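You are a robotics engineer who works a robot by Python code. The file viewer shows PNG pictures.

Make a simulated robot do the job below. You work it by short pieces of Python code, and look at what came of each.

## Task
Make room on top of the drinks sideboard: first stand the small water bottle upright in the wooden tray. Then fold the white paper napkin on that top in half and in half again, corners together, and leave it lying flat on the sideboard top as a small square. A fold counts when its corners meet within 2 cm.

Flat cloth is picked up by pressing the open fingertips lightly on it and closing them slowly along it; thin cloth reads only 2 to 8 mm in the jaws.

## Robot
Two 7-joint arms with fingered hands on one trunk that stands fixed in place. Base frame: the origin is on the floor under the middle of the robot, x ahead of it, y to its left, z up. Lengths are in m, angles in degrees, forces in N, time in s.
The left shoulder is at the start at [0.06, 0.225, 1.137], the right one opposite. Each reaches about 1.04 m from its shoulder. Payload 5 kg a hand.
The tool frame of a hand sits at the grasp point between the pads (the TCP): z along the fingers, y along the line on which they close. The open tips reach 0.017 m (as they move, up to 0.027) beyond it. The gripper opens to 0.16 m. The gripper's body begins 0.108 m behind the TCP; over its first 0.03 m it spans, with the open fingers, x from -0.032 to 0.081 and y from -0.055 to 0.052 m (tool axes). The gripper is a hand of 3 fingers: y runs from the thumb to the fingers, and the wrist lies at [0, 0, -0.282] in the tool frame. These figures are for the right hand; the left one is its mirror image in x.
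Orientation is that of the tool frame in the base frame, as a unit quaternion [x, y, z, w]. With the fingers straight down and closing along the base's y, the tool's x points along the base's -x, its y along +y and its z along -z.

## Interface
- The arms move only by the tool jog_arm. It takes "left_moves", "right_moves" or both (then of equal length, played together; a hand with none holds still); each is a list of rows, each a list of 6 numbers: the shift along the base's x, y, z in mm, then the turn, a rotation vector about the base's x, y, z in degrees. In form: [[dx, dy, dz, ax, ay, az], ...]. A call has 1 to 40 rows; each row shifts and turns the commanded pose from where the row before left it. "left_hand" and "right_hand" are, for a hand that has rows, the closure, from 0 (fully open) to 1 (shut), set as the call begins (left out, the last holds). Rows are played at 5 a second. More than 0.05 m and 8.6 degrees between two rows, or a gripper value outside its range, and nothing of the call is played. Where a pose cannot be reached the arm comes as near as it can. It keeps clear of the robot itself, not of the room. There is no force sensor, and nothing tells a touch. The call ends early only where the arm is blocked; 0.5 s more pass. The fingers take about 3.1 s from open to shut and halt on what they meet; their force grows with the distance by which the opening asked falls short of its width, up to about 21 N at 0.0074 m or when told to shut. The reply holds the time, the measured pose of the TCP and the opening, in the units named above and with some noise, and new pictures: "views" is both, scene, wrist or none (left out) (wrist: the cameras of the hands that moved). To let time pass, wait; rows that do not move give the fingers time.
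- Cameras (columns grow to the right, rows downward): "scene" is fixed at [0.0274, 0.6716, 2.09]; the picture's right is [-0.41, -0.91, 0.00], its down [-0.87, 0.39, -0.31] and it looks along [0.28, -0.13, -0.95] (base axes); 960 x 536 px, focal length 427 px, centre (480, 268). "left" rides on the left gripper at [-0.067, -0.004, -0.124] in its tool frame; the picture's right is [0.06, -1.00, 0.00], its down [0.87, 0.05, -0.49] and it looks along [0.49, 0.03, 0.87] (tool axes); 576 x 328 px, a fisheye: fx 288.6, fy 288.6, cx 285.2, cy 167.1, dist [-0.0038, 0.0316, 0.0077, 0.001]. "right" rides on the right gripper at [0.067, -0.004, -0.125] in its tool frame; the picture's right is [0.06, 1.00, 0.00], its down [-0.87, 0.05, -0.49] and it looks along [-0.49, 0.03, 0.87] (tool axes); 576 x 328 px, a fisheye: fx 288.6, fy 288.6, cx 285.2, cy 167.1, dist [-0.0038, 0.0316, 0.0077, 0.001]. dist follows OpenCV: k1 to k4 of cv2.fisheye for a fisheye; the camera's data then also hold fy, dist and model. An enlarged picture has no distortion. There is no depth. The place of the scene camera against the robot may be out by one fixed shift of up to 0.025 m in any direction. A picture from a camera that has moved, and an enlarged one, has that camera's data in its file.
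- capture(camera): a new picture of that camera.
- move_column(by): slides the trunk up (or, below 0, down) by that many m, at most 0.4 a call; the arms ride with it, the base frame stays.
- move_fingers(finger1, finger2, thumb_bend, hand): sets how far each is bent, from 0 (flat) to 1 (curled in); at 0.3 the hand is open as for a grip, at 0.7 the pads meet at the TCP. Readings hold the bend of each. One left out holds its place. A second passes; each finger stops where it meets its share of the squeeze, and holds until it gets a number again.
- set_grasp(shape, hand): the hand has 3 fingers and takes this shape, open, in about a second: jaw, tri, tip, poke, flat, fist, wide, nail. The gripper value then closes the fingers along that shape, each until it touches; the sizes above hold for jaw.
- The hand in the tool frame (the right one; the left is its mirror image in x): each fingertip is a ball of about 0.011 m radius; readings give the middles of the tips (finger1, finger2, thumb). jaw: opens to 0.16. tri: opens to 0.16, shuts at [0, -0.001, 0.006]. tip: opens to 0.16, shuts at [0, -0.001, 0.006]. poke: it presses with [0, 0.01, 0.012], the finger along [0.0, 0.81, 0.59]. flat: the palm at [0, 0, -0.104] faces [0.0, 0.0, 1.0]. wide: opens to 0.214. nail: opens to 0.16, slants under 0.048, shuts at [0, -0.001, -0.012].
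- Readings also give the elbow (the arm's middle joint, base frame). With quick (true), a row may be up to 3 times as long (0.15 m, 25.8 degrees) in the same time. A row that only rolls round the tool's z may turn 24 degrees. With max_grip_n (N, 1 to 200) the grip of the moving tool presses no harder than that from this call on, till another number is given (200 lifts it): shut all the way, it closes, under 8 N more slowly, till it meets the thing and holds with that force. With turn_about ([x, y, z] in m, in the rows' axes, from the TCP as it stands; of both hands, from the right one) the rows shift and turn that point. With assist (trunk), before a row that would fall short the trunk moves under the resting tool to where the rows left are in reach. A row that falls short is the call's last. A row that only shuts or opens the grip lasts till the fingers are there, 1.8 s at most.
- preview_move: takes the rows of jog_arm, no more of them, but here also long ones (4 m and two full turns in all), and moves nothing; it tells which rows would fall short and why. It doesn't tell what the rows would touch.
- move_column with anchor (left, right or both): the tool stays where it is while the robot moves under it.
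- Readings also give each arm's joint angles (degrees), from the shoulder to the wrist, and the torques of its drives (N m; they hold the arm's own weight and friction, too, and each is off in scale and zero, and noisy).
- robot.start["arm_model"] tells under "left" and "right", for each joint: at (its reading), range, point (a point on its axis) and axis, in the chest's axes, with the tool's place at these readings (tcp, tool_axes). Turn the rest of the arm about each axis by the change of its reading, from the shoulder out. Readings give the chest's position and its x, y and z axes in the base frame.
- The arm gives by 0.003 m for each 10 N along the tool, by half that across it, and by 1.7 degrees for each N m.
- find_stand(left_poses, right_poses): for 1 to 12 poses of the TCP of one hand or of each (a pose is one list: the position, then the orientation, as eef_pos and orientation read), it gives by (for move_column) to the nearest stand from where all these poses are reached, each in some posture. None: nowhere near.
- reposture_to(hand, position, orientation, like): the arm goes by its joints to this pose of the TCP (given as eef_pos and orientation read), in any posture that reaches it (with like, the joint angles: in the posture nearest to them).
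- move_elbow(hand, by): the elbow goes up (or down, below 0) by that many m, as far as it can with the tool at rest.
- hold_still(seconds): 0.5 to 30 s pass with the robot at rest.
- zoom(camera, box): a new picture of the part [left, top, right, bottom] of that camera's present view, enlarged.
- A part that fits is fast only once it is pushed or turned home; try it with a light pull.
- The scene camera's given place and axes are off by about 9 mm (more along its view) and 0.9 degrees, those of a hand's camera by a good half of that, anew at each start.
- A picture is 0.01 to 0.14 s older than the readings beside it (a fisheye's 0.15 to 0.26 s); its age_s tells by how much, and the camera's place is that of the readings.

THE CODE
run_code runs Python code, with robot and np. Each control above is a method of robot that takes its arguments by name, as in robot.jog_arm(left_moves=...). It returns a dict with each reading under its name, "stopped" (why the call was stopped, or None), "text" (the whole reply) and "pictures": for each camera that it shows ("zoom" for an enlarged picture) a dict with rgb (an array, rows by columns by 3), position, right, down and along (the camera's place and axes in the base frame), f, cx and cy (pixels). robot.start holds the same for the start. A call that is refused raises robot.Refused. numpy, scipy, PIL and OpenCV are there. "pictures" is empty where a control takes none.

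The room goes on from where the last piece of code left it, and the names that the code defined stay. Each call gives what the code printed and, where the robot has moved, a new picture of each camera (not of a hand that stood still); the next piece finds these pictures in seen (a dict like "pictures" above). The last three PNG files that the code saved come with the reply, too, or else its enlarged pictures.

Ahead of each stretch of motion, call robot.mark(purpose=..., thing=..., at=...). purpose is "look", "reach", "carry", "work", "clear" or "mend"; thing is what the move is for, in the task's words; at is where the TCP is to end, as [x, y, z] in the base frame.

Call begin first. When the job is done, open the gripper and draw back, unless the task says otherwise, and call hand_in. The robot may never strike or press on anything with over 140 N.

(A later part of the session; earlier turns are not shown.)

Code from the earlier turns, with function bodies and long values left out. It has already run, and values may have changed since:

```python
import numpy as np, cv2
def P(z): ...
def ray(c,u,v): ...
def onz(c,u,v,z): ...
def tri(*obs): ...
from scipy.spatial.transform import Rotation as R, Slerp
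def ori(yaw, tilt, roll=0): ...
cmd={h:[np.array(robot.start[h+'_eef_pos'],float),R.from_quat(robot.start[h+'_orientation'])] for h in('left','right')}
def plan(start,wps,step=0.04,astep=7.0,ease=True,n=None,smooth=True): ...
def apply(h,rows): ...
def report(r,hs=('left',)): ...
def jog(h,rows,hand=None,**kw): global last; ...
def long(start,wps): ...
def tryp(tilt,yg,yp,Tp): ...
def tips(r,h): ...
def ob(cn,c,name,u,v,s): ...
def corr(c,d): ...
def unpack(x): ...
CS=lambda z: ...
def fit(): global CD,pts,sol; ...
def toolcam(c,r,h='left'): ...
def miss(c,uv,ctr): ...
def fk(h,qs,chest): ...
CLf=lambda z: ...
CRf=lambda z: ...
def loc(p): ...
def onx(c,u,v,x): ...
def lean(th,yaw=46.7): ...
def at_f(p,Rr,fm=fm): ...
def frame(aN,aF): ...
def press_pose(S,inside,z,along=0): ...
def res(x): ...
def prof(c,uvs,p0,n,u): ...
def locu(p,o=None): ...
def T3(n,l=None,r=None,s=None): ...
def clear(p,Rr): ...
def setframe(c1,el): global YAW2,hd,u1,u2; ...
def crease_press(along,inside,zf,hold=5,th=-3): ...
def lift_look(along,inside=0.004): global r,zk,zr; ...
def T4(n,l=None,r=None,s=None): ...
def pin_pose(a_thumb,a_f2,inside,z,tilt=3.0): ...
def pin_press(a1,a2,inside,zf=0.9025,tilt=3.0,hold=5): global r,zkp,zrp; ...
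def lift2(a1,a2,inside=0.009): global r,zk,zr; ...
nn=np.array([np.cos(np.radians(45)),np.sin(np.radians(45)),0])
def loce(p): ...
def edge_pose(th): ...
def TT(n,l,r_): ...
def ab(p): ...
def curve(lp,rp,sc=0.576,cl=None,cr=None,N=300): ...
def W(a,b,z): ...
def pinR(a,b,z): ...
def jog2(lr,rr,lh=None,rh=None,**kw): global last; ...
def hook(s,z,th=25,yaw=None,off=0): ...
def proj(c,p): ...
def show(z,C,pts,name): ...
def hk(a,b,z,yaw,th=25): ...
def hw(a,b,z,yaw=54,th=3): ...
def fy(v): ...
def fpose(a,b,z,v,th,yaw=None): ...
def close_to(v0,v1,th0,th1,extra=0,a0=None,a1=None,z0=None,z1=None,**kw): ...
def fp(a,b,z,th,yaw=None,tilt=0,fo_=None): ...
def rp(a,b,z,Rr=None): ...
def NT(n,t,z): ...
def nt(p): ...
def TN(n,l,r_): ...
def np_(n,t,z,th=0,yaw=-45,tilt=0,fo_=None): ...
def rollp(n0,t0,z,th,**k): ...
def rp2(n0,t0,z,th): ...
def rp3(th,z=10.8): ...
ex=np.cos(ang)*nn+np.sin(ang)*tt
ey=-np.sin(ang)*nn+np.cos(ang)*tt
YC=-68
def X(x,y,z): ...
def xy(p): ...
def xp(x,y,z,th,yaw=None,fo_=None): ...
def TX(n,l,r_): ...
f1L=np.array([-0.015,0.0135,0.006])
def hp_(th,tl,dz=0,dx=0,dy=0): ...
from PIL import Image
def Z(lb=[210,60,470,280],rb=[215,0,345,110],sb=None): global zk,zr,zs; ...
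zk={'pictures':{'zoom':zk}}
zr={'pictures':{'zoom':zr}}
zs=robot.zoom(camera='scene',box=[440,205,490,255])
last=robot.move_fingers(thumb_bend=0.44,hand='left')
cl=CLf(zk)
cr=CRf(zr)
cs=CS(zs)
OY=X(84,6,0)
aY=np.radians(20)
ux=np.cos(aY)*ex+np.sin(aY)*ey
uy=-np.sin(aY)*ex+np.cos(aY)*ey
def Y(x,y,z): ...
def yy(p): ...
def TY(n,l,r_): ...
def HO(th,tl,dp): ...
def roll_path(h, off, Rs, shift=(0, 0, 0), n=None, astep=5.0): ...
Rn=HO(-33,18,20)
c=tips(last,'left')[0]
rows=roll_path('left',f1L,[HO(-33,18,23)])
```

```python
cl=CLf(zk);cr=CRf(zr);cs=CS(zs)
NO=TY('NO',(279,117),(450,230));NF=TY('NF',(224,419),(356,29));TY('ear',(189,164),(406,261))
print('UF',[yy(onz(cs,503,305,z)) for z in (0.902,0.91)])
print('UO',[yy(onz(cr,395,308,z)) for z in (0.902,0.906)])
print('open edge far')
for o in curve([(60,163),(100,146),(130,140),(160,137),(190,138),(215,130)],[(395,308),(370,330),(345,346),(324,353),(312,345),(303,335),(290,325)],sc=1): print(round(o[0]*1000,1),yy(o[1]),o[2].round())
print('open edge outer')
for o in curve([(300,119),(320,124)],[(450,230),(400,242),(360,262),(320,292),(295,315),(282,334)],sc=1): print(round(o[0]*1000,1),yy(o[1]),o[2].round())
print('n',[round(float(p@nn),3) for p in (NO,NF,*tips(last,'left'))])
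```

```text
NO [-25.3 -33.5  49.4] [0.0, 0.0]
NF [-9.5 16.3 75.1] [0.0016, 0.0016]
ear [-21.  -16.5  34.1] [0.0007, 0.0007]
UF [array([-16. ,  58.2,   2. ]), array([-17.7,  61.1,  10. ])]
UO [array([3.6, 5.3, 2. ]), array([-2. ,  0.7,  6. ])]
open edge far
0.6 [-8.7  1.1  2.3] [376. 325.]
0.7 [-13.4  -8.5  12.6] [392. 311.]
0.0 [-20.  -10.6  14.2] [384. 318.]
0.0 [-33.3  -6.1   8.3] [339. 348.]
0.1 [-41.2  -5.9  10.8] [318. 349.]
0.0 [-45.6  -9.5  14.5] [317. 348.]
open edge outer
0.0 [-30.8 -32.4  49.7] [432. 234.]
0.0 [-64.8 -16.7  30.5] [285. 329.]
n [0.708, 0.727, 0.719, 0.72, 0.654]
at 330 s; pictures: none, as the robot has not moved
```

```python
rows=roll_path('left',f1L,[HO(-33,1,23),HO(-33,1,-7)])
print(len(rows),robot.preview_move(left_moves=rows)['text'])
def RO(az,pitch,roll=0):
    # right hand: az = azimuth of the pointing direction (base), camera on top
    a=np.radians(az);p=np.radians(pitch);h=np.array([np.cos(a),np.sin(a),0])
    z=h*np.cos(p)-np.array([0,0,1])*np.sin(p);x=h*np.sin(p)+np.array([0,0,1])*np.cos(p);y=np.cross(z,x)
    return R.from_matrix(np.c_[x,y,z])*R.from_rotvec([0,0,np.radians(roll)])
print(np.degrees((RO(86,22)*cmd['right'][1].inv()).magnitude()))
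f2R=np.array([-0.0144,0.013,0.007])
tgt=at_f(X(30,5,30),RO(110,45),f2R)
print(robot.preview_move(right_moves=plan(cmd['right'],[tgt]))['text'])
```

```text
12 every row is in reach
left fingertips at the last pose, as now bent (base frame): [[0.528, 0.49, 0.913], [0.521, 0.52, 0.913], [0.462, 0.487, 0.957]]
1.3863716440904666e-14
every row is in reach
right fingertips at the last pose, as now bent (base frame): [[0.491, 0.491, 0.95], [0.497, 0.471, 0.929], [0.467, 0.47, 0.941]]
at 330 s; pictures: scene
```

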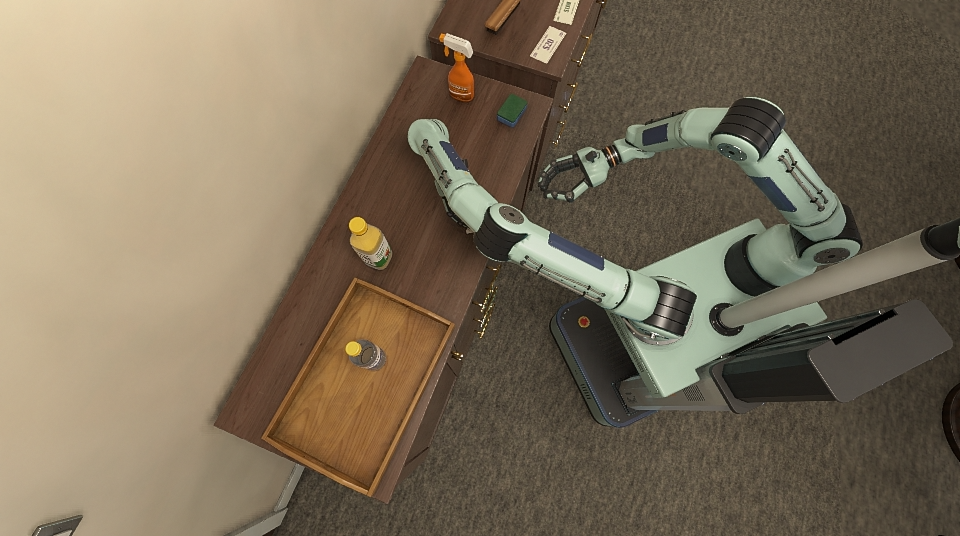

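```python
robot.mark(purpose='work',thing='white paper napkin',at=[float(x) for x in cmd['left'][0]+np.sum(np.array(rows)[:,:3],0)/1000])
jog('left',rows)
last=robot.move_fingers(thumb_bend=0.12,hand='left');report(last)
print([xy(p) for p in tips(last,'left')])
Z(sb=[440,205,490,255])
```

```text
t 332.7 stopped None chest [0.0005, 0.0002, 1.1369]
left pos [0.5162 0.5021 0.9248] err mm [ 0.4 -1.1  0.7] ang [0.13 0.03 0.25] open 0.064 bend [0.69, 0.68, 0.45]
  tips [[-0.0143, 0.014, 0.0057], [0.0155, 0.0149, 0.0061], [-0.0002, -0.0638, 0.0053]]
  q [46.3, 56.2, 45.1, 63.8, -99.4, 132.9, -32.2] tau [-7.62, -41.13, 9.25, -5.98, 0.16, 0.83, -0.03] elbow [0.3222, 0.5139, 1.2461]
t 334.2 stopped None chest [0.0004, 0.0003, 1.1369]
left pos [0.516  0.5024 0.9248] err mm [ 0.2 -0.8  0.7] ang [0.15 0.06 0.34] open 0.0838 bend [0.69, 0.68, 0.37]
  tips [[-0.0143, 0.014, 0.0057], [0.0155, 0.0149, 0.0061], [0.0, -0.0839, 0.0049]]
  q [46.3, 56.2, 45.2, 63.8, -99.4, 132.9, -32.1] tau [-7.52, -40.75, 9.51, -5.57, 0.21, 0.78, 0.02] elbow [0.3222, 0.5139, 1.2461]
[array([65.7, 11.5, 12.1]), array([69.7, 41. , 11.9]), array([-13.9,  34.1,  66.4])]
at 334 s; pictures: scene, left, a.png, b.png, c.png
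```

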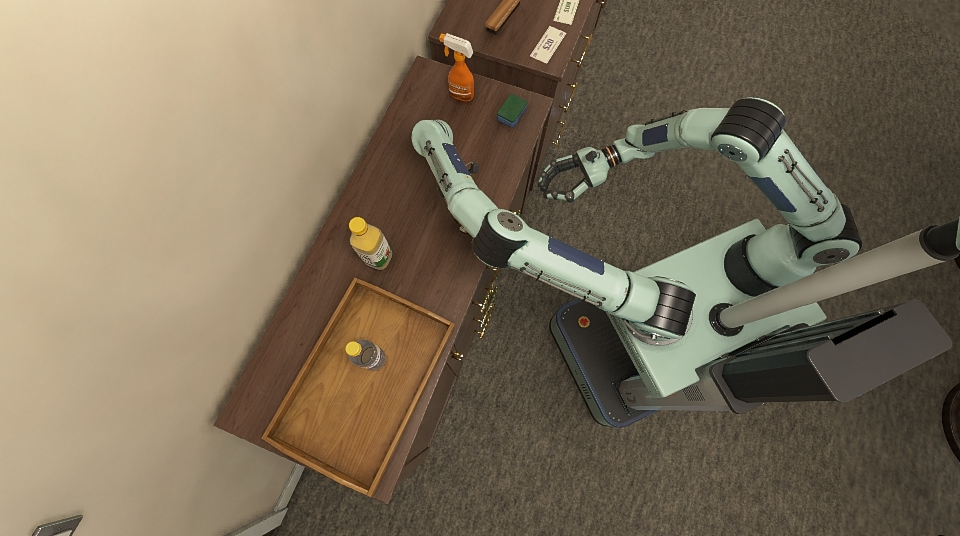

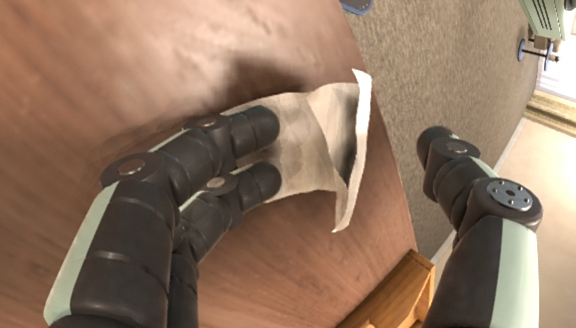

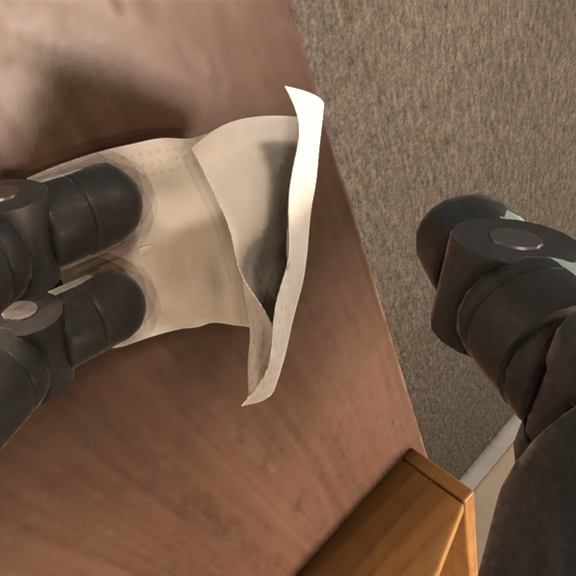

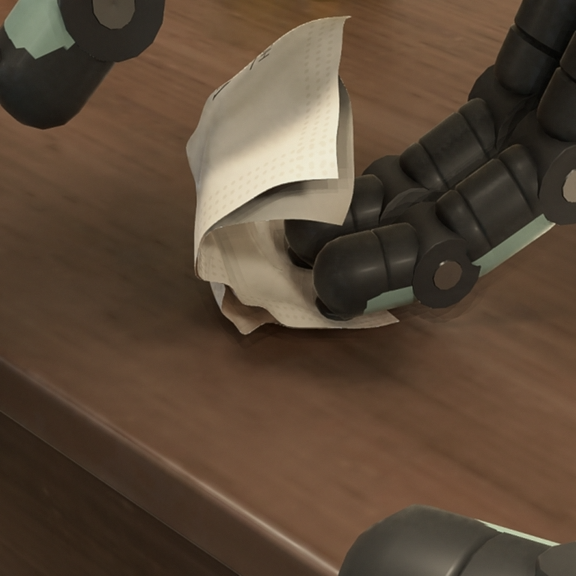

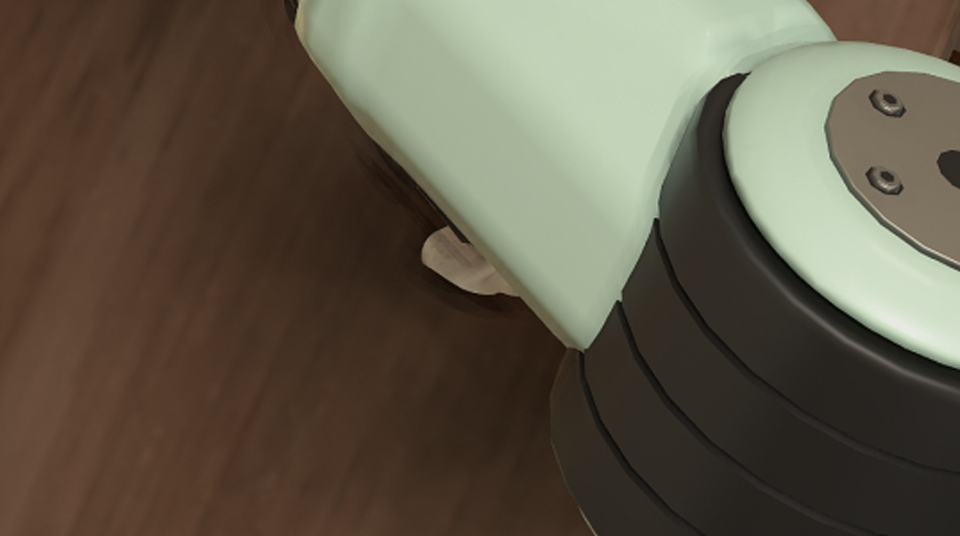

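```python
cl=CLf(zk);cr=CRf(zr);cs=CS(zs)
print('UO',[xy(onz(cr,398,320,z)) for z in (0.902,0.906)], 'UI',[xy(onz(cr,387,311,z)) for z in (0.902,0.906)])
print('UF',[xy(onz(cs,424,260,z)) for z in (0.902,0.91)],[xy(onz(cs,424,240,z)) for z in (0.902,0.91)])
print('L',[xy(onz(cl,28,177,z)) for z in (0.902,0.906)],[xy(onz(cl,60,275,z)) for z in (0.902,0.906)],[xy(onz(cl,115,347,z)) for z in (0.902,0.906)])
TX('NO',(285,86),(338,179));TX('NF',(241,405),(350,16));TX('ear',(192,146),(342,224))
print('open edge far')
for o in curve([(40,173),(60,163),(100,148),(130,141),(160,137),(190,138)],[(398,320),(370,327),(330,329),(290,327),(275,320),(262,307),(243,304),(228,287),(205,280)],sc=1): print(round(o[0]*1000,1),xy(o[1]),o[2].round())
print('open edge outer')
for o in curve([(300,89),(315,94),(324,103)],[(338,179),(300,181),(270,190),(240,208),(210,228),(197,250),(195,272)],sc=1): print(round(o[0]*1000,1),xy(o[1]),o[2].round())
print('open edge inner')
for o in curve([(205,135),(230,122),(260,116),(295,117)],[(342,224),(300,219),(260,220),(220,225),(200,240),(196,260)],sc=1): print(round(o[0]*1000,1),xy(o[1]),o[2].round())
print('folded far')
for o in curve([(440,273),(460,286),(485,294),(520,296)],[(115,347),(150,335),(180,328),(215,323),(248,327)],sc=1,cl=cs,cr=cl): print(round(o[0]*1000,1),xy(o[1]),o[2].round())
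```

```text
UO [array([83.2,  5.8,  2. ]), array([79.6, -0.4,  6. ])] UI [array([82.4, 11.5,  2. ]), array([78.8,  5.3,  6. ])]
UF [array([74.5, 61. ,  2. ]), array([71.7, 63.2, 10. ])] [array([78.8, 56.8,  2. ]), array([76., 59., 10.])]
L [array([79.7,  1.3,  2. ]), array([80.9, -0.3,  6. ])] [array([78.8, 30.9,  2. ]), array([80. , 28.5,  6. ])] [array([68., 64.,  2.]), array([69.6, 60.5,  6. ])]
NO [ 47.8 -19.3  58.3] [0.0006, 0.0006]
NF [73.8 29.6 73.9] [0.0019, 0.0019]
ear [56.1 -7.2 40.6] [0.0007, 0.0007]
open edge far
0.0 [77.7 -0.1  5.8] [392. 322.]
0.0 [72.2 -0.9  6.1] [377. 325.]
0.0 [61.5 -1.5  7.6] [345. 328.]
0.0 [53.5 -1.1  8.9] [320. 328.]
0.0 [45.4  0.1 10.4] [292. 327.]
0.0 [39.   1.5 14.6] [270. 315.]
open edge outer
0.0 [ 45.5 -18.6  58.8] [330. 179.]
0.0 [ 41.2 -16.4  58.3] [310. 180.]
0.0 [ 36.9 -13.3  56.6] [288. 185.]
open edge inner
0.3 [54.3 -9.6 42.4] [342. 224.]
0.0 [ 49.8 -11.4  44.5] [330. 223.]
0.0 [ 43.3 -10.9  46. ] [306. 220.]
0.0 [33.7 -8.  46.2] [267. 220.]
folded far
0.0 [67.3 61.6  5.3] [121. 345.]
0.0 [59.8 61.1  7.7] [144. 337.]
0.0 [51.3 59.4 13.3] [176. 329.]
0.0 [39.6 56.8 26.5] [232. 325.]
at 334 s; pictures: none, as the robot has not moved
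```

```python
r=robot.capture(camera='left');print(r['text'])
def ony(c,u,v,y):
    o,d=ray(c,u,v);t=((X(0,y,0)-o)@ey)/(d@ey);return o+t*d
for uv in [(243,304),(228,287),(205,280),(195,272),(197,250),(210,228),(240,208)]:
    print(uv,[xy(ony(cr,*uv,y)) for y in (-6,0,4)])
```

```text
taken
(243, 304) [array([27.8, -6. , 23.9]), array([30.3, -0. , 20.3]), array([31.9,  4. , 17.9])]
(228, 287) [array([23.6, -6. , 29.4]), array([26. ,  0. , 25.9]), array([27.5,  4. , 23.6])]
(205, 280) [array([17.3, -6. , 32.5]), array([19.5,  0. , 29.1]), array([20.9,  4. , 26.8])]
(195, 272) [array([14.6, -6. , 35.1]), array([16.8, -0. , 31.7]), array([18.2,  4. , 29.5])]
(197, 250) [array([15.4, -6. , 40.7]), array([17.5, -0. , 37.4]), array([19. ,  4. , 35.3])]
(210, 228) [array([19.1, -6. , 45.6]), array([21.3, -0. , 42.5]), array([22.8,  4. , 40.4])]
(240, 208) [array([27.2, -6. , 49.3]), array([29.6, -0. , 46.3]), array([31.2,  4. , 44.3])]
at 334 s; pictures: none, as the robot has not moved
```

```python
RP=RO(106,45)
def rp(x,y,z,Rr=None,off=None): return at_f(X(x,y,z),RP if Rr is None else Rr,f2R if off is None else off)
w=rp(10,-30,98)
rows=plan(cmd['right'],[w])
robot.mark(purpose='reach',thing='white paper napkin',at=[float(x) for x in rp(15,9,52)[0]])
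jog('right',rows)
print([xy(p) for p in tips(last,'right')],[xy(p) for p in tips(last,'left')],last['left_bend'],last['left_fingertips'])
Z(rb=[190,30,400,240])
```

```text
t 339.4 stopped None chest [0.0004, 0.0002, 1.1366]
right pos [0.4762 0.4343 1.0136] err mm [-1.8  1.1  0.5] ang [0.28 0.1  0.22] open 0.0068 bend [0.68, 0.69, 0.68]
  tips [[0.016, 0.0143, 0.0076], [-0.0144, 0.0126, 0.007], [-0.0007, -0.015, 0.0051]]
  q [-16.4, 82.1, 61.6, 68.8, -64.4, 55.4, 38.8] tau [-9.62, -28.47, 11.52, -1.91, 0.54, -0.78, 0.07] elbow [0.4326, -0.1016, 1.2186]
[array([ 12.3,  -6.7, 119.6]), array([  8.4, -28.2,  98.4]), array([-18.3, -17.2, 109.5])] [array([65.8, 11.5, 12.1]), array([69.8, 41. , 11.9]), array([-32.8,  36.5,  95. ])] [0.69, 0.68, 0.27] [[-0.0143, 0.014, 0.0057], [0.0155, 0.0149, 0.0061], [0.0009, -0.1156, -0.0085]]
at 339 s; pictures: scene, right, left, a.png, b.png
```

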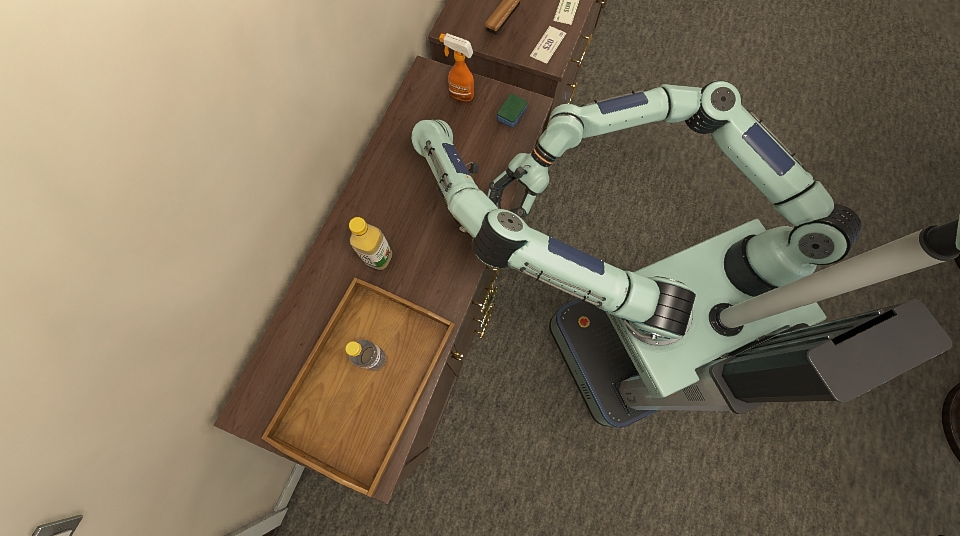

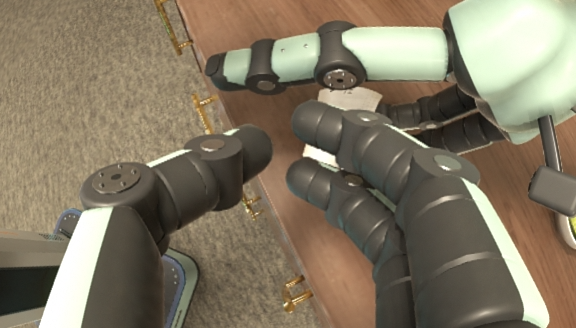

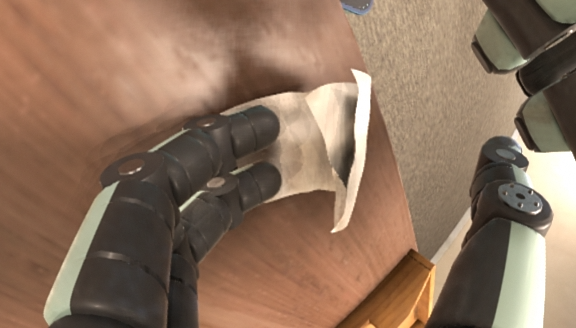

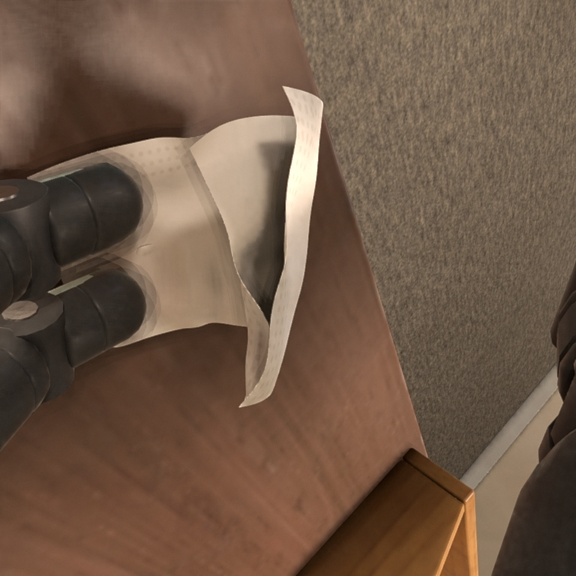

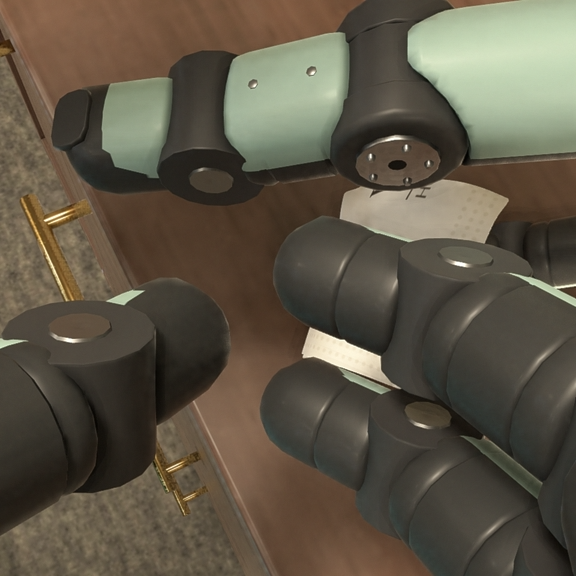

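```python
rows=plan(cmd['right'],[rp(10,-8,68),rp(13,9,55)],step=0.015)
jog('right',rows)
print([xy(p) for p in tips(last,'right')],[xy(p) for p in tips(last,'left')])
Z(rb=[190,30,400,240])
```

```text
t 341.1 stopped None chest [0.0004, 0.0004, 1.1366]
right pos [0.4648 0.471  0.9684] err mm [-1.4  0.5 -1.7] ang [ 0.44  0.03 -0.  ] open 0.0068 bend [0.68, 0.69, 0.68]
  tips [[0.016, 0.0143, 0.0076], [-0.0144, 0.0126, 0.007], [-0.0007, -0.015, 0.0051]]
  q [-20.4, 87.2, 59.5, 64.1, -64.4, 51.9, 39.0] tau [-9.8, -29.63, 11.34, -1.63, 0.56, -0.8, 0.12] elbow [0.4247, -0.061, 1.1968]
[array([15.5, 31.6, 74.5]), array([11.5, 10.1, 53.2]), array([-15.1,  21.2,  64.3])] [array([65.8, 11.6, 12. ]), array([69.8, 41.1, 11.8]), array([-32.4,  36.6,  93.8])]
at 341 s; pictures: scene, right, a.png, b.png
```

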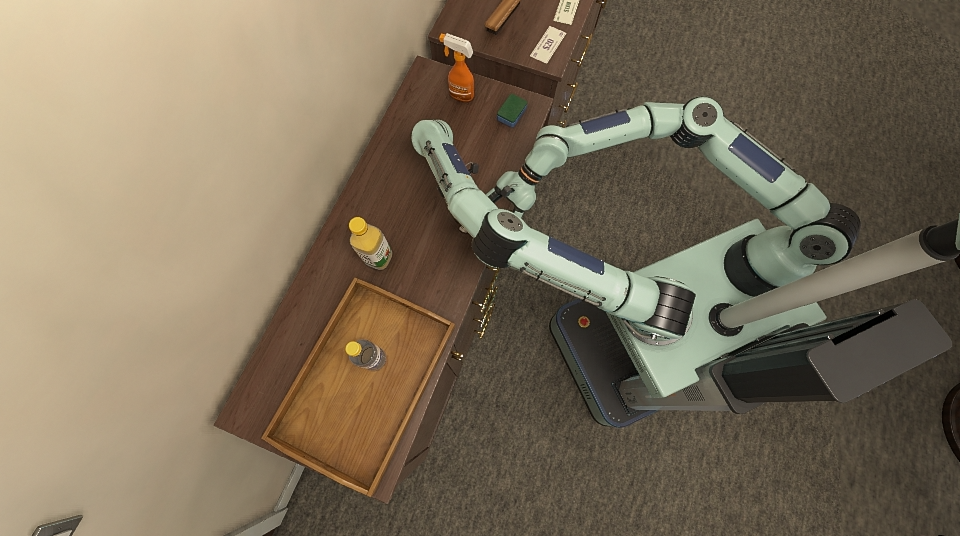

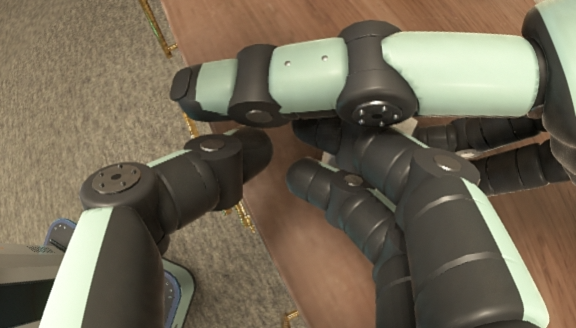

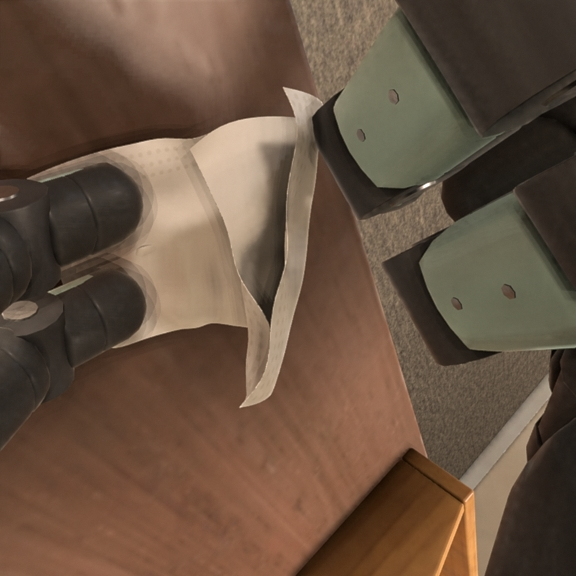

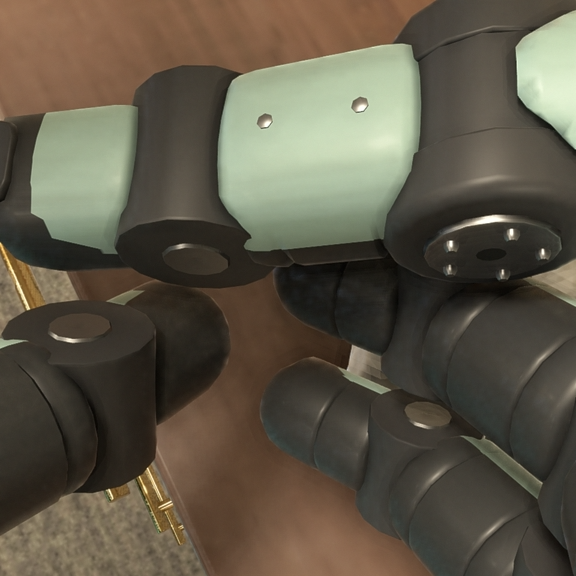

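```python
cr=CRf(zr);print([xy(onz(cr,349,368,z)) for z in (0.93,0.935,0.94)], proj(cr,tips(last,'right')[1]))
robot.mark(purpose='work',thing='white paper napkin',at=[float(x) for x in rp(32,10,12)[0]])
rows=plan(cmd['right'],[rp(26,9,47)],step=0.006)
jog('right',rows)
print([xy(p) for p in tips(last,'right')])
Z(rb=[250,90,450,240])
```

```text
[array([28.3, 26.2, 30. ]), array([27.4, 24.8, 35. ]), array([26.4, 23.3, 40. ])] [298.02792331 411.09294957]
t 342.3 stopped None chest [0.0004, 0.0003, 1.1365]
right pos [0.4776 0.4745 0.9613] err mm [-0.6 -0.9 -0.8] ang [ 0.44  0.03 -0.  ] open 0.0068 bend [0.68, 0.69, 0.68]
  tips [[0.016, 0.0143, 0.0076], [-0.0144, 0.0126, 0.007], [-0.0007, -0.015, 0.0051]]
  q [-20.9, 89.3, 60.6, 59.8, -65.1, 54.2, 35.6] tau [-10.46, -28.94, 11.12, -1.26, 0.77, -0.66, 0.04] elbow [0.4249, -0.0559, 1.1835]
[array([28.7, 30. , 67.4]), array([24.7,  8.5, 46.1]), array([-1.9, 19.7, 57.2])]
at 342 s; pictures: scene, right, a.png, b.png
```

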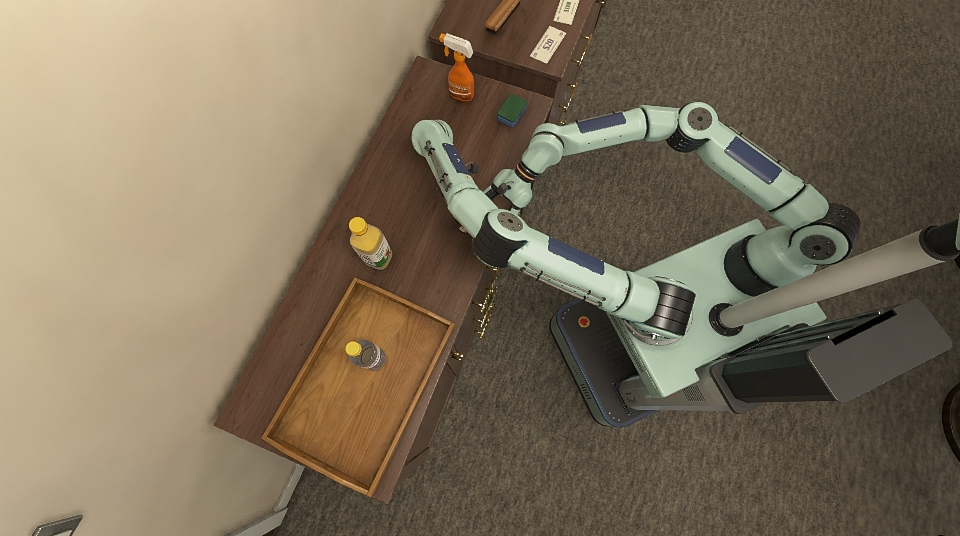

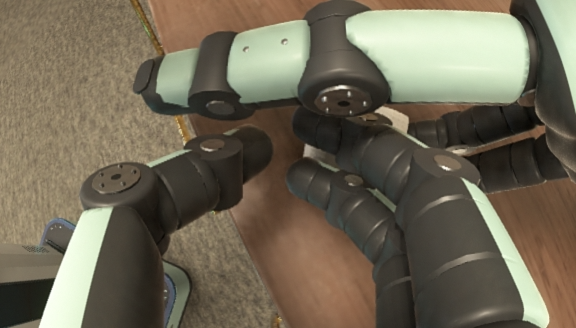

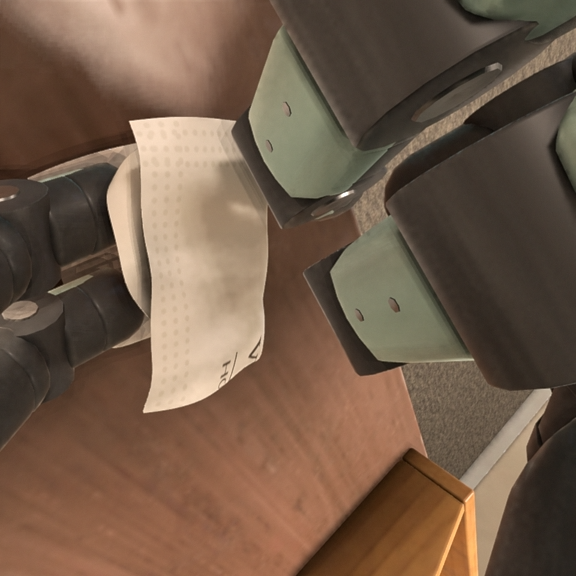

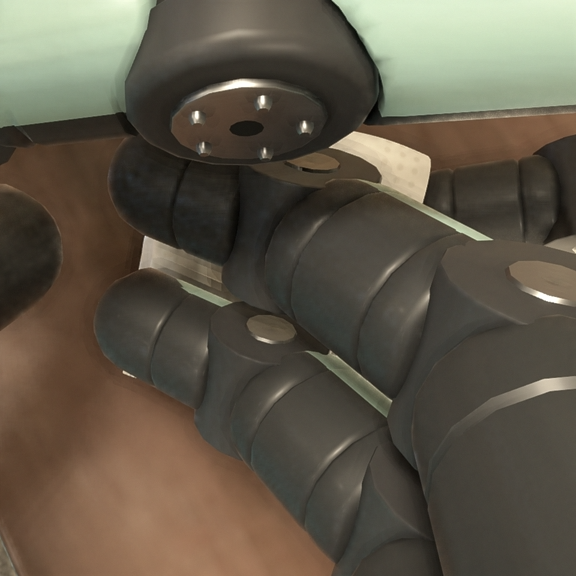

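```python
cl=CLf(zk);cr=CRf(zr)
NF=TX('NF',(143,412),(430,157))
def along(c,uv,zs_,refs=()):
    for z in zs_:
        p=onz(c,*uv,0.9+z/1000);print('  ',xy(p),[round(1000*float(np.linalg.norm(p-q)),1) for q in refs])
B=tips(last,'right')[1]
print('NO');along(cl,(130,120),(30,35,40,45,50),(NF,B))
print('open edge pt');along(cl,(232,120),(25,30,35,40),(B,))
print('ball px',proj(cl,B),np.linalg.norm(NF-B))
print('V2 corner in right');along(cr,(123,373),(15,20,25,30))
along(cr,(143,240),(20,25,30,35))
```

```text
NF [87.8 36.2 57.7] [0.0021, 0.0021]
NO
   [ 64.  -13.4  30. ] [61.5, 47.8]
   [ 66.7 -15.1  35. ] [59.9, 49.5]
   [ 69.5 -16.8  40. ] [58.8, 51.8]
   [ 72.2 -18.5  45. ] [58.3, 54.7]
   [ 74.9 -20.2  50. ] [58.3, 58.0]
open edge pt
   [33.3 -3.3 25. ] [25.7]
   [37.4 -5.4 30. ] [24.8]
   [41.5 -7.6 35. ] [25.8]
   [45.6 -9.7 40. ] [28.4]
ball px [322.60053212 175.30611256] 0.06983551756376441
V2 corner in right
   [25.2  3.  15. ] []
   [24.8  2.2 20. ] []
   [24.3  1.4 25. ] []
   [23.9  0.6 30. ] []
   [32.4 36.  20. ] []
   [31.7 34.2 25. ] []
   [31.1 32.5 30. ] []
   [30.4 30.7 35. ] []
at 342 s; pictures: none, as the robot has not moved
```

```python
rows=plan(cmd['right'],[rp(31,11,30)],step=0.006)
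jog('right',rows)
print([xy(p) for p in tips(last,'right')])
Z(rb=[250,90,450,240])
```

```text
t 343.8 stopped None chest [0.0004, 0.0003, 1.1365]
right pos [0.4821 0.4798 0.9438] err mm [-0.   0.7 -1.3] ang [ 0.44  0.03 -0.  ] open 0.0071 bend [0.68, 0.68, 0.68]
  tips [[0.016, 0.0143, 0.0076], [-0.0148, 0.0138, 0.0057], [-0.0007, -0.015, 0.0051]]
  q [-21.5, 91.2, 60.3, 57.4, -64.7, 54.0, 33.7] tau [-10.39, -29.96, 10.45, -1.37, 0.62, -0.75, 0.07] elbow [0.4219, -0.0484, 1.1696]
[array([34.8, 33.2, 49.9]), array([31.9, 10.5, 29.3]), array([ 4.3, 22.9, 39.7])]
at 344 s; pictures: scene, right, a.png, b.png
```

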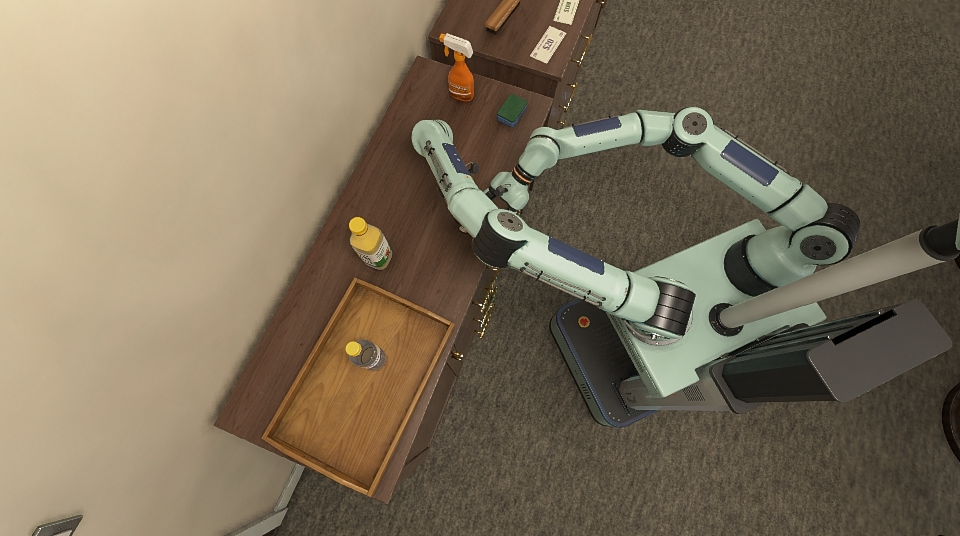

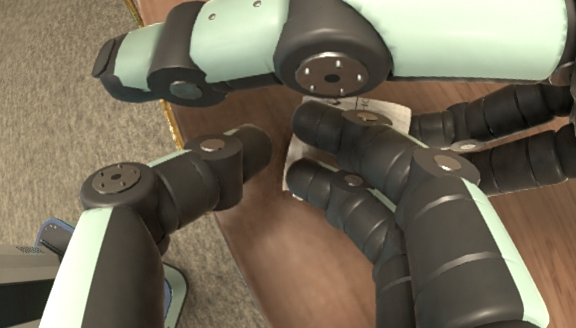

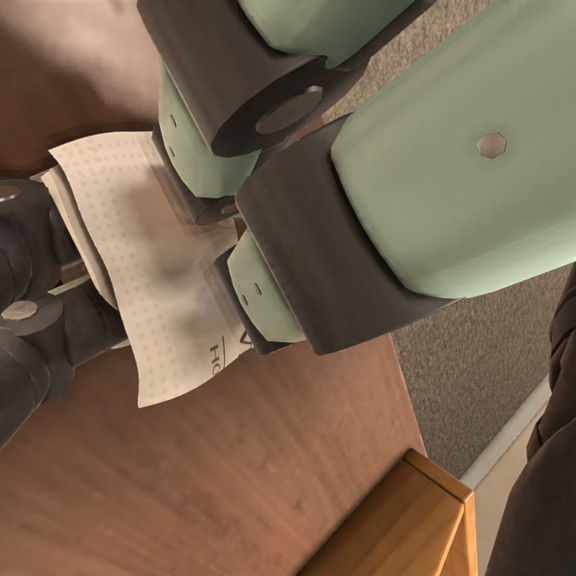

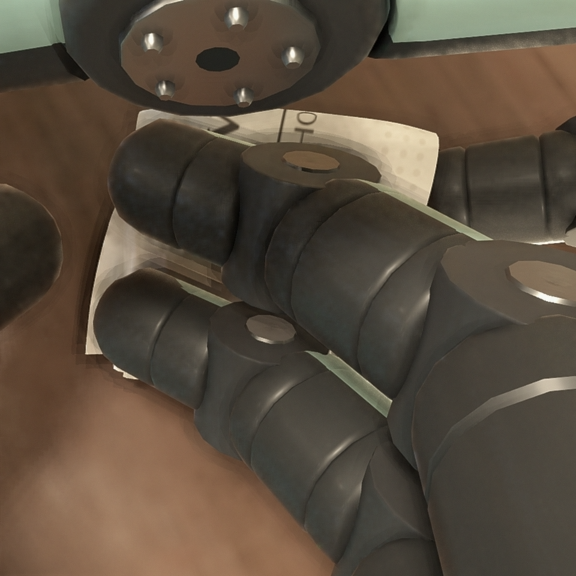

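```python
cl=CLf(zk);cr=CRf(zr)
NF=TX('NF',(138,406),(437,134))
B=tips(last,'right')[1]
print('NO');along(cl,(49,150),(20,25,30,35),(NF,B))
print('NI');along(cl,(44,172),(15,20,25,30),(NF,B))
print(np.linalg.norm(NF-B))
print('fold open');along(cr,(85,354),(3,8,14))
print('fold mid');along(cr,(100,260),(5,10,15,20))
print('fold folded');along(cr,(137,110),(10,20,30),(NF,))
print('end edge');along(cr,(427,205),(25,30,35,40),(NF,))
print('top',[xy(p) for p in tips(last,'right')])
```

```text
NF [87.7 37.  55.6] [0.0026, 0.0026]
NO
   [79.  -9.6 20. ] [59.2, 52.0]
   [ 80.8 -11.3  25. ] [57.6, 53.6]
   [ 82.6 -13.   30. ] [56.4, 55.8]
   [ 84.3 -14.8  35. ] [55.8, 58.4]
NI
   [79.7 -3.5 15. ] [57.9, 51.8]
   [81.4 -5.4 20. ] [55.7, 52.7]
   [83.  -7.3 25. ] [54.0, 54.3]
   [84.7 -9.3 30. ] [52.9, 56.3]
0.06712023180886101
fold open
   [22.2 10.9  3. ] []
   [22. 10.  8.] []
   [21.8  8.8 14. ] []
fold mid
   [27.3 34.2  5. ] []
   [27.  32.5 10. ] []
   [26.6 30.9 15. ] []
   [26.3 29.3 20. ] []
fold folded
   [39.2 72.7 10. ] [75.5]
   [37.8 67.1 20. ] [68.3]
   [36.4 61.4 30. ] [62.3]
end edge
   [102.1  37.   25. ] [33.8]
   [99.3 35.1 30. ] [28.2]
   [96.5 33.1 35. ] [22.7]
   [93.7 31.2 40. ] [17.7]
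top [array([34.8, 33.2, 49.9]), array([31.9, 10.5, 29.3]), array([ 4.3, 22.9, 39.7])]
at 344 s; pictures: none, as the robot has not moved
```

```python
rows=plan(cmd['right'],[rp(29,12,13)],step=0.005)
jog('right',rows)
print([xy(p) for p in tips(last,'right')],[xy(p) for p in tips(last,'left')])
Z(rb=[250,70,450,240])
```

```text
t 345.5 stopped None chest [0.0003, 0.0002, 1.1364]
right pos [0.4814 0.478  0.9289] err mm [ 1.5 -1.3  0.8] ang [ 0.45 -0.03  0.15] open 0.0077 bend [0.68, 0.68, 0.68]
  tips [[0.016, 0.0143, 0.0076], [-0.0148, 0.0138, 0.0057], [-0.0007, -0.015, 0.0051]]
  q [-20.9, 92.0, 59.5, 58.5, -64.7, 52.2, 34.3] tau [-9.85, -27.67, 9.96, -1.35, 0.63, -0.38, 0.09] elbow [0.4222, -0.0516, 1.1651]
[array([33.4, 31.9, 35. ]), array([30.7,  9.1, 14.4]), array([ 2.9, 21.4, 24.8])] [array([65.7, 11.5, 12. ]), array([69.7, 41.1, 11.8]), array([-32.5,  36.5,  93.8])]
at 345 s; pictures: scene, right, a.png, b.png
```

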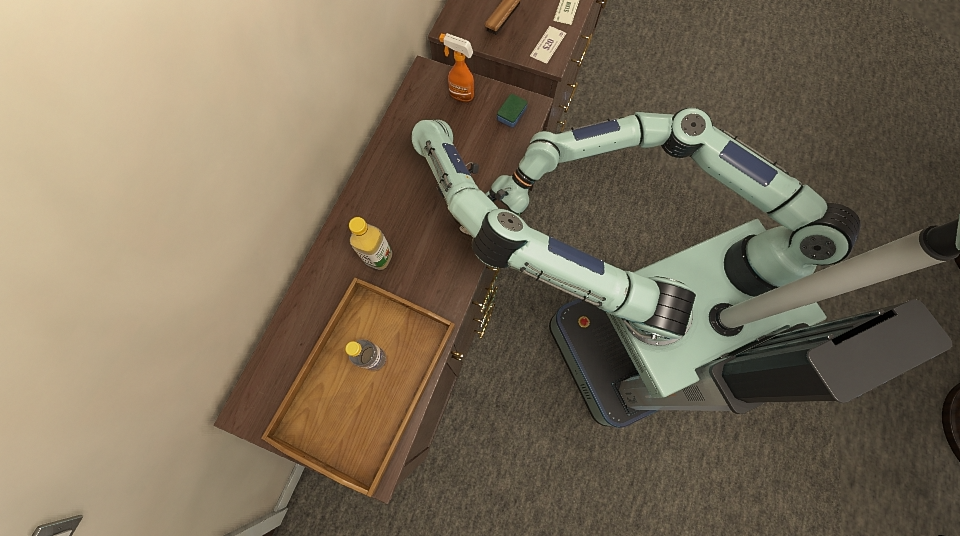

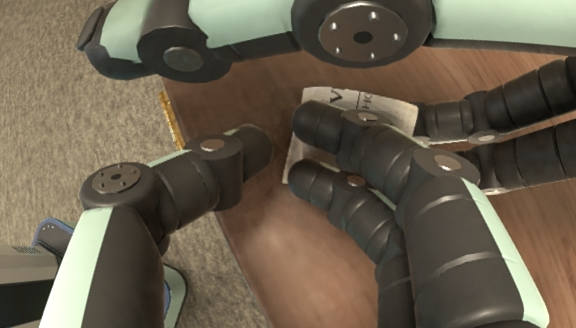

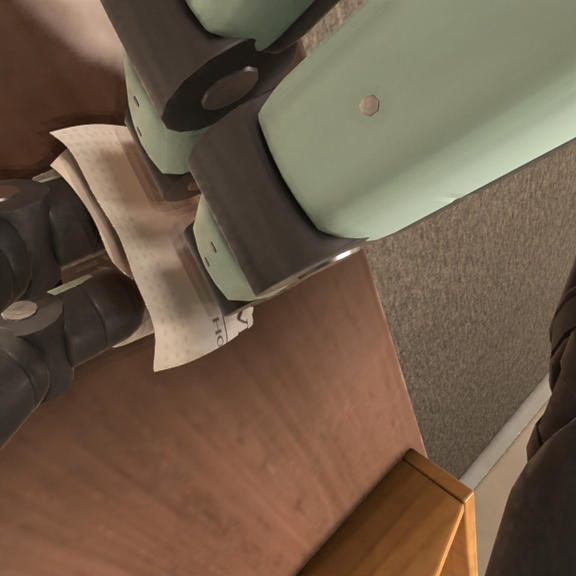

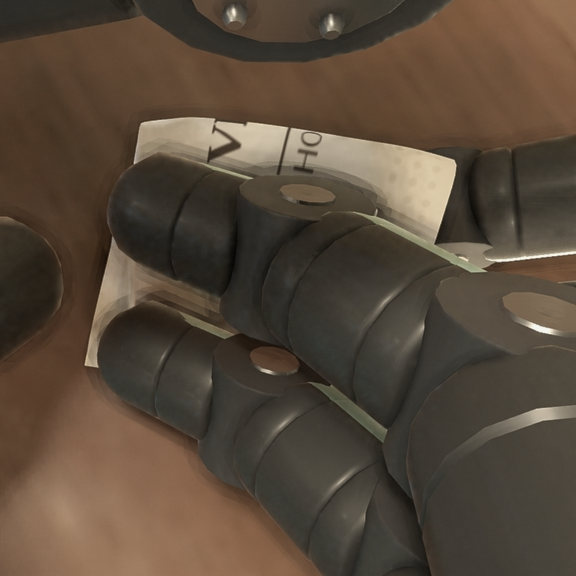

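```python
cl=CLf(zk);cr=CRf(zr)
NF=TX('NF',(154,371),(456,160));MF=TX('MF',(252,322),(140,123))
B=tips(last,'right')[1]
print('NO');along(cl,(50,133),(20,25,30,35),(NF,B))
print('NI');along(cl,(51,166),(15,20,25,30),(NF,B))
print(np.linalg.norm(NF-B),np.linalg.norm(NF-MF))
print('fold open');along(cr,(85,365),(3,8))
print('fold mid');along(cr,(105,260),(5,10,15))
print('right tips in left cam',[proj(cl,p).round() for p in tips(last,'right')],'left tips in right cam',[proj(cr,p).round() for p in tips(last,'left')])
```

```text
NF [81.7 31.3 54.4] [0.0023, 0.0023]
MF [33.  58.6 28. ] [0.0003, 0.0003]
NO
   [ 77.7 -13.   20. ] [56.2, 52.3]
   [ 79.6 -14.6  25. ] [54.5, 55.4]
   [ 81.4 -16.1  30. ] [53.4, 58.8]
   [ 83.2 -17.7  35. ] [52.8, 62.5]
NI
   [77.6 -4.3 15. ] [53.3, 48.9]
   [79.4 -6.2 20. ] [51.0, 51.4]
   [81.2 -8.1 25. ] [49.2, 54.4]
   [ 82.9 -10.   30. ] [48.0, 57.8]
0.06852644493838386 0.06168841058091864
fold open
   [19.2 12.4  3. ] []
   [19.  11.3  8. ] []
fold mid
   [25.4 36.9  5. ] []
   [25.  35.1 10. ] []
   [24.6 33.2 15. ] []
right tips in left cam [array([265., 257.]), array([217., 155.]), array([316., 173.])] left tips in right cam [array([298., 349.]), array([297., 224.]), array([-365.,    7.])]
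at 345 s; pictures: none, as the robot has not moved
```

```python
p0,Rl=cmd['left']
def dX(x,y,z): return x/1000*ex+y/1000*ey+np.array([0,0,z/1000])
rows=plan(cmd['left'],[(p0+dX(0,0,3.5),Rl),(p0+dX(12,-5,3.8),Rl),(p0+dX(24,-10,3.8),Rl),(p0+dX(40,-12,5),Rl)],step=0.005)
robot.mark(purpose='work',thing='white paper napkin',at=[float(x) for x in p0+dX(40,-12,5)])
jog('left',rows)
print([xy(p) for p in tips(last,'right')],[xy(p) for p in tips(last,'left')])
Z(lb=[250,60,450,260],rb=[250,70,450,240])
```

```text
t 348.2 stopped None chest [0.0005, 0.0003, 1.1365]
left pos [0.5569 0.5062 0.931 ] err mm [-0.5 -0.8  1.9] ang [0.15 0.06 0.34] open 0.1156 bend [0.68, 0.68, 0.26]
  tips [[-0.0143, 0.014, 0.0057], [0.0155, 0.0149, 0.0061], [0.0009, -0.1147, -0.0078]]
  q [37.6, 60.1, 36.5, 48.7, -101.2, 139.5, -43.7] tau [-8.29, -43.06, 7.98, -6.28, 0.16, 0.7, 0.07] elbow [0.3643, 0.4743, 1.2316]
[array([33.6, 31.9, 34.5]), array([30.7,  9.1, 14. ]), array([ 3.1, 21.5, 24.4])] [array([105. ,  -0.3,  18.3]), array([109. ,  29.2,  18.1]), array([  6.7,  24.8, 100. ])]
at 348 s; pictures: scene, left, a.png, b.png
```

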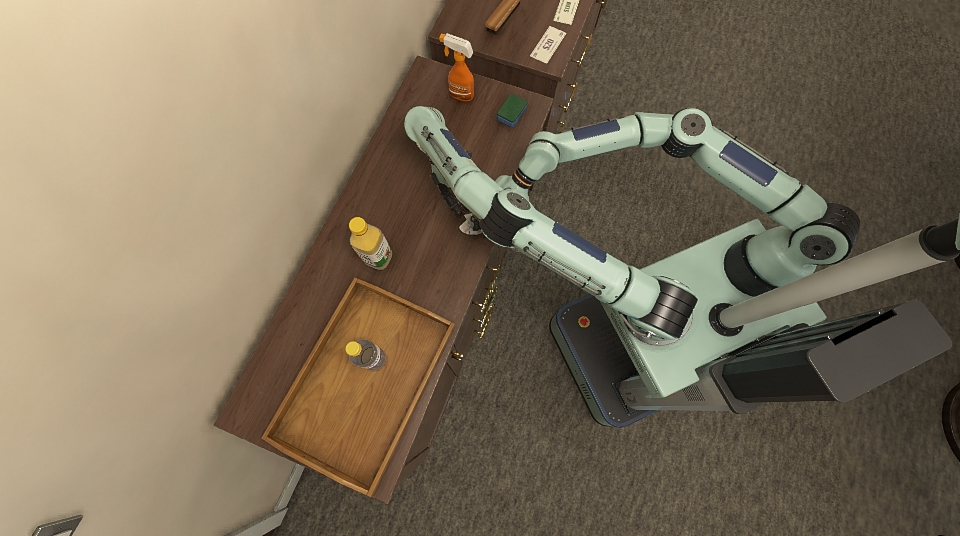

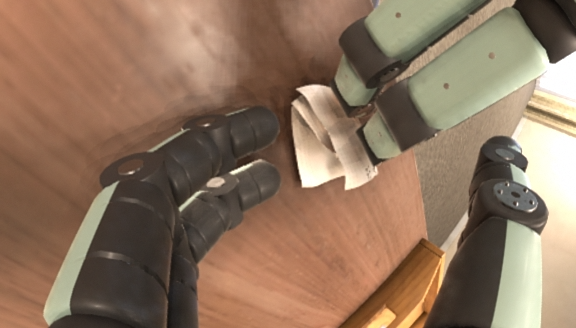

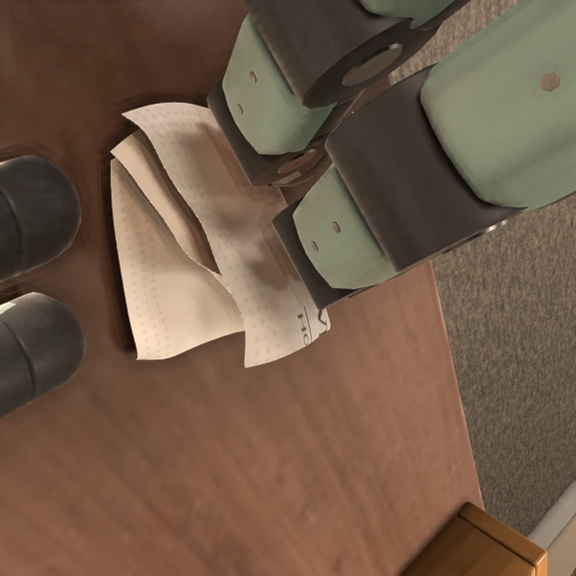

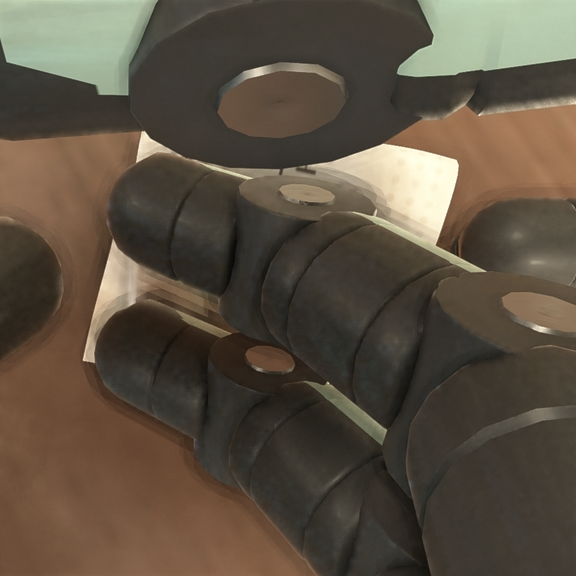

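```python
zs=robot.zoom(camera='scene',box=[445,205,495,245]);Image.fromarray(P(zs)['rgb']).save('c.png')
zk=robot.zoom(camera='left',box=[275,75,395,195]);Image.fromarray(P(zk)['rgb']).save('a.png')
```

```text
at 348 s; pictures: c.png, a.png
```

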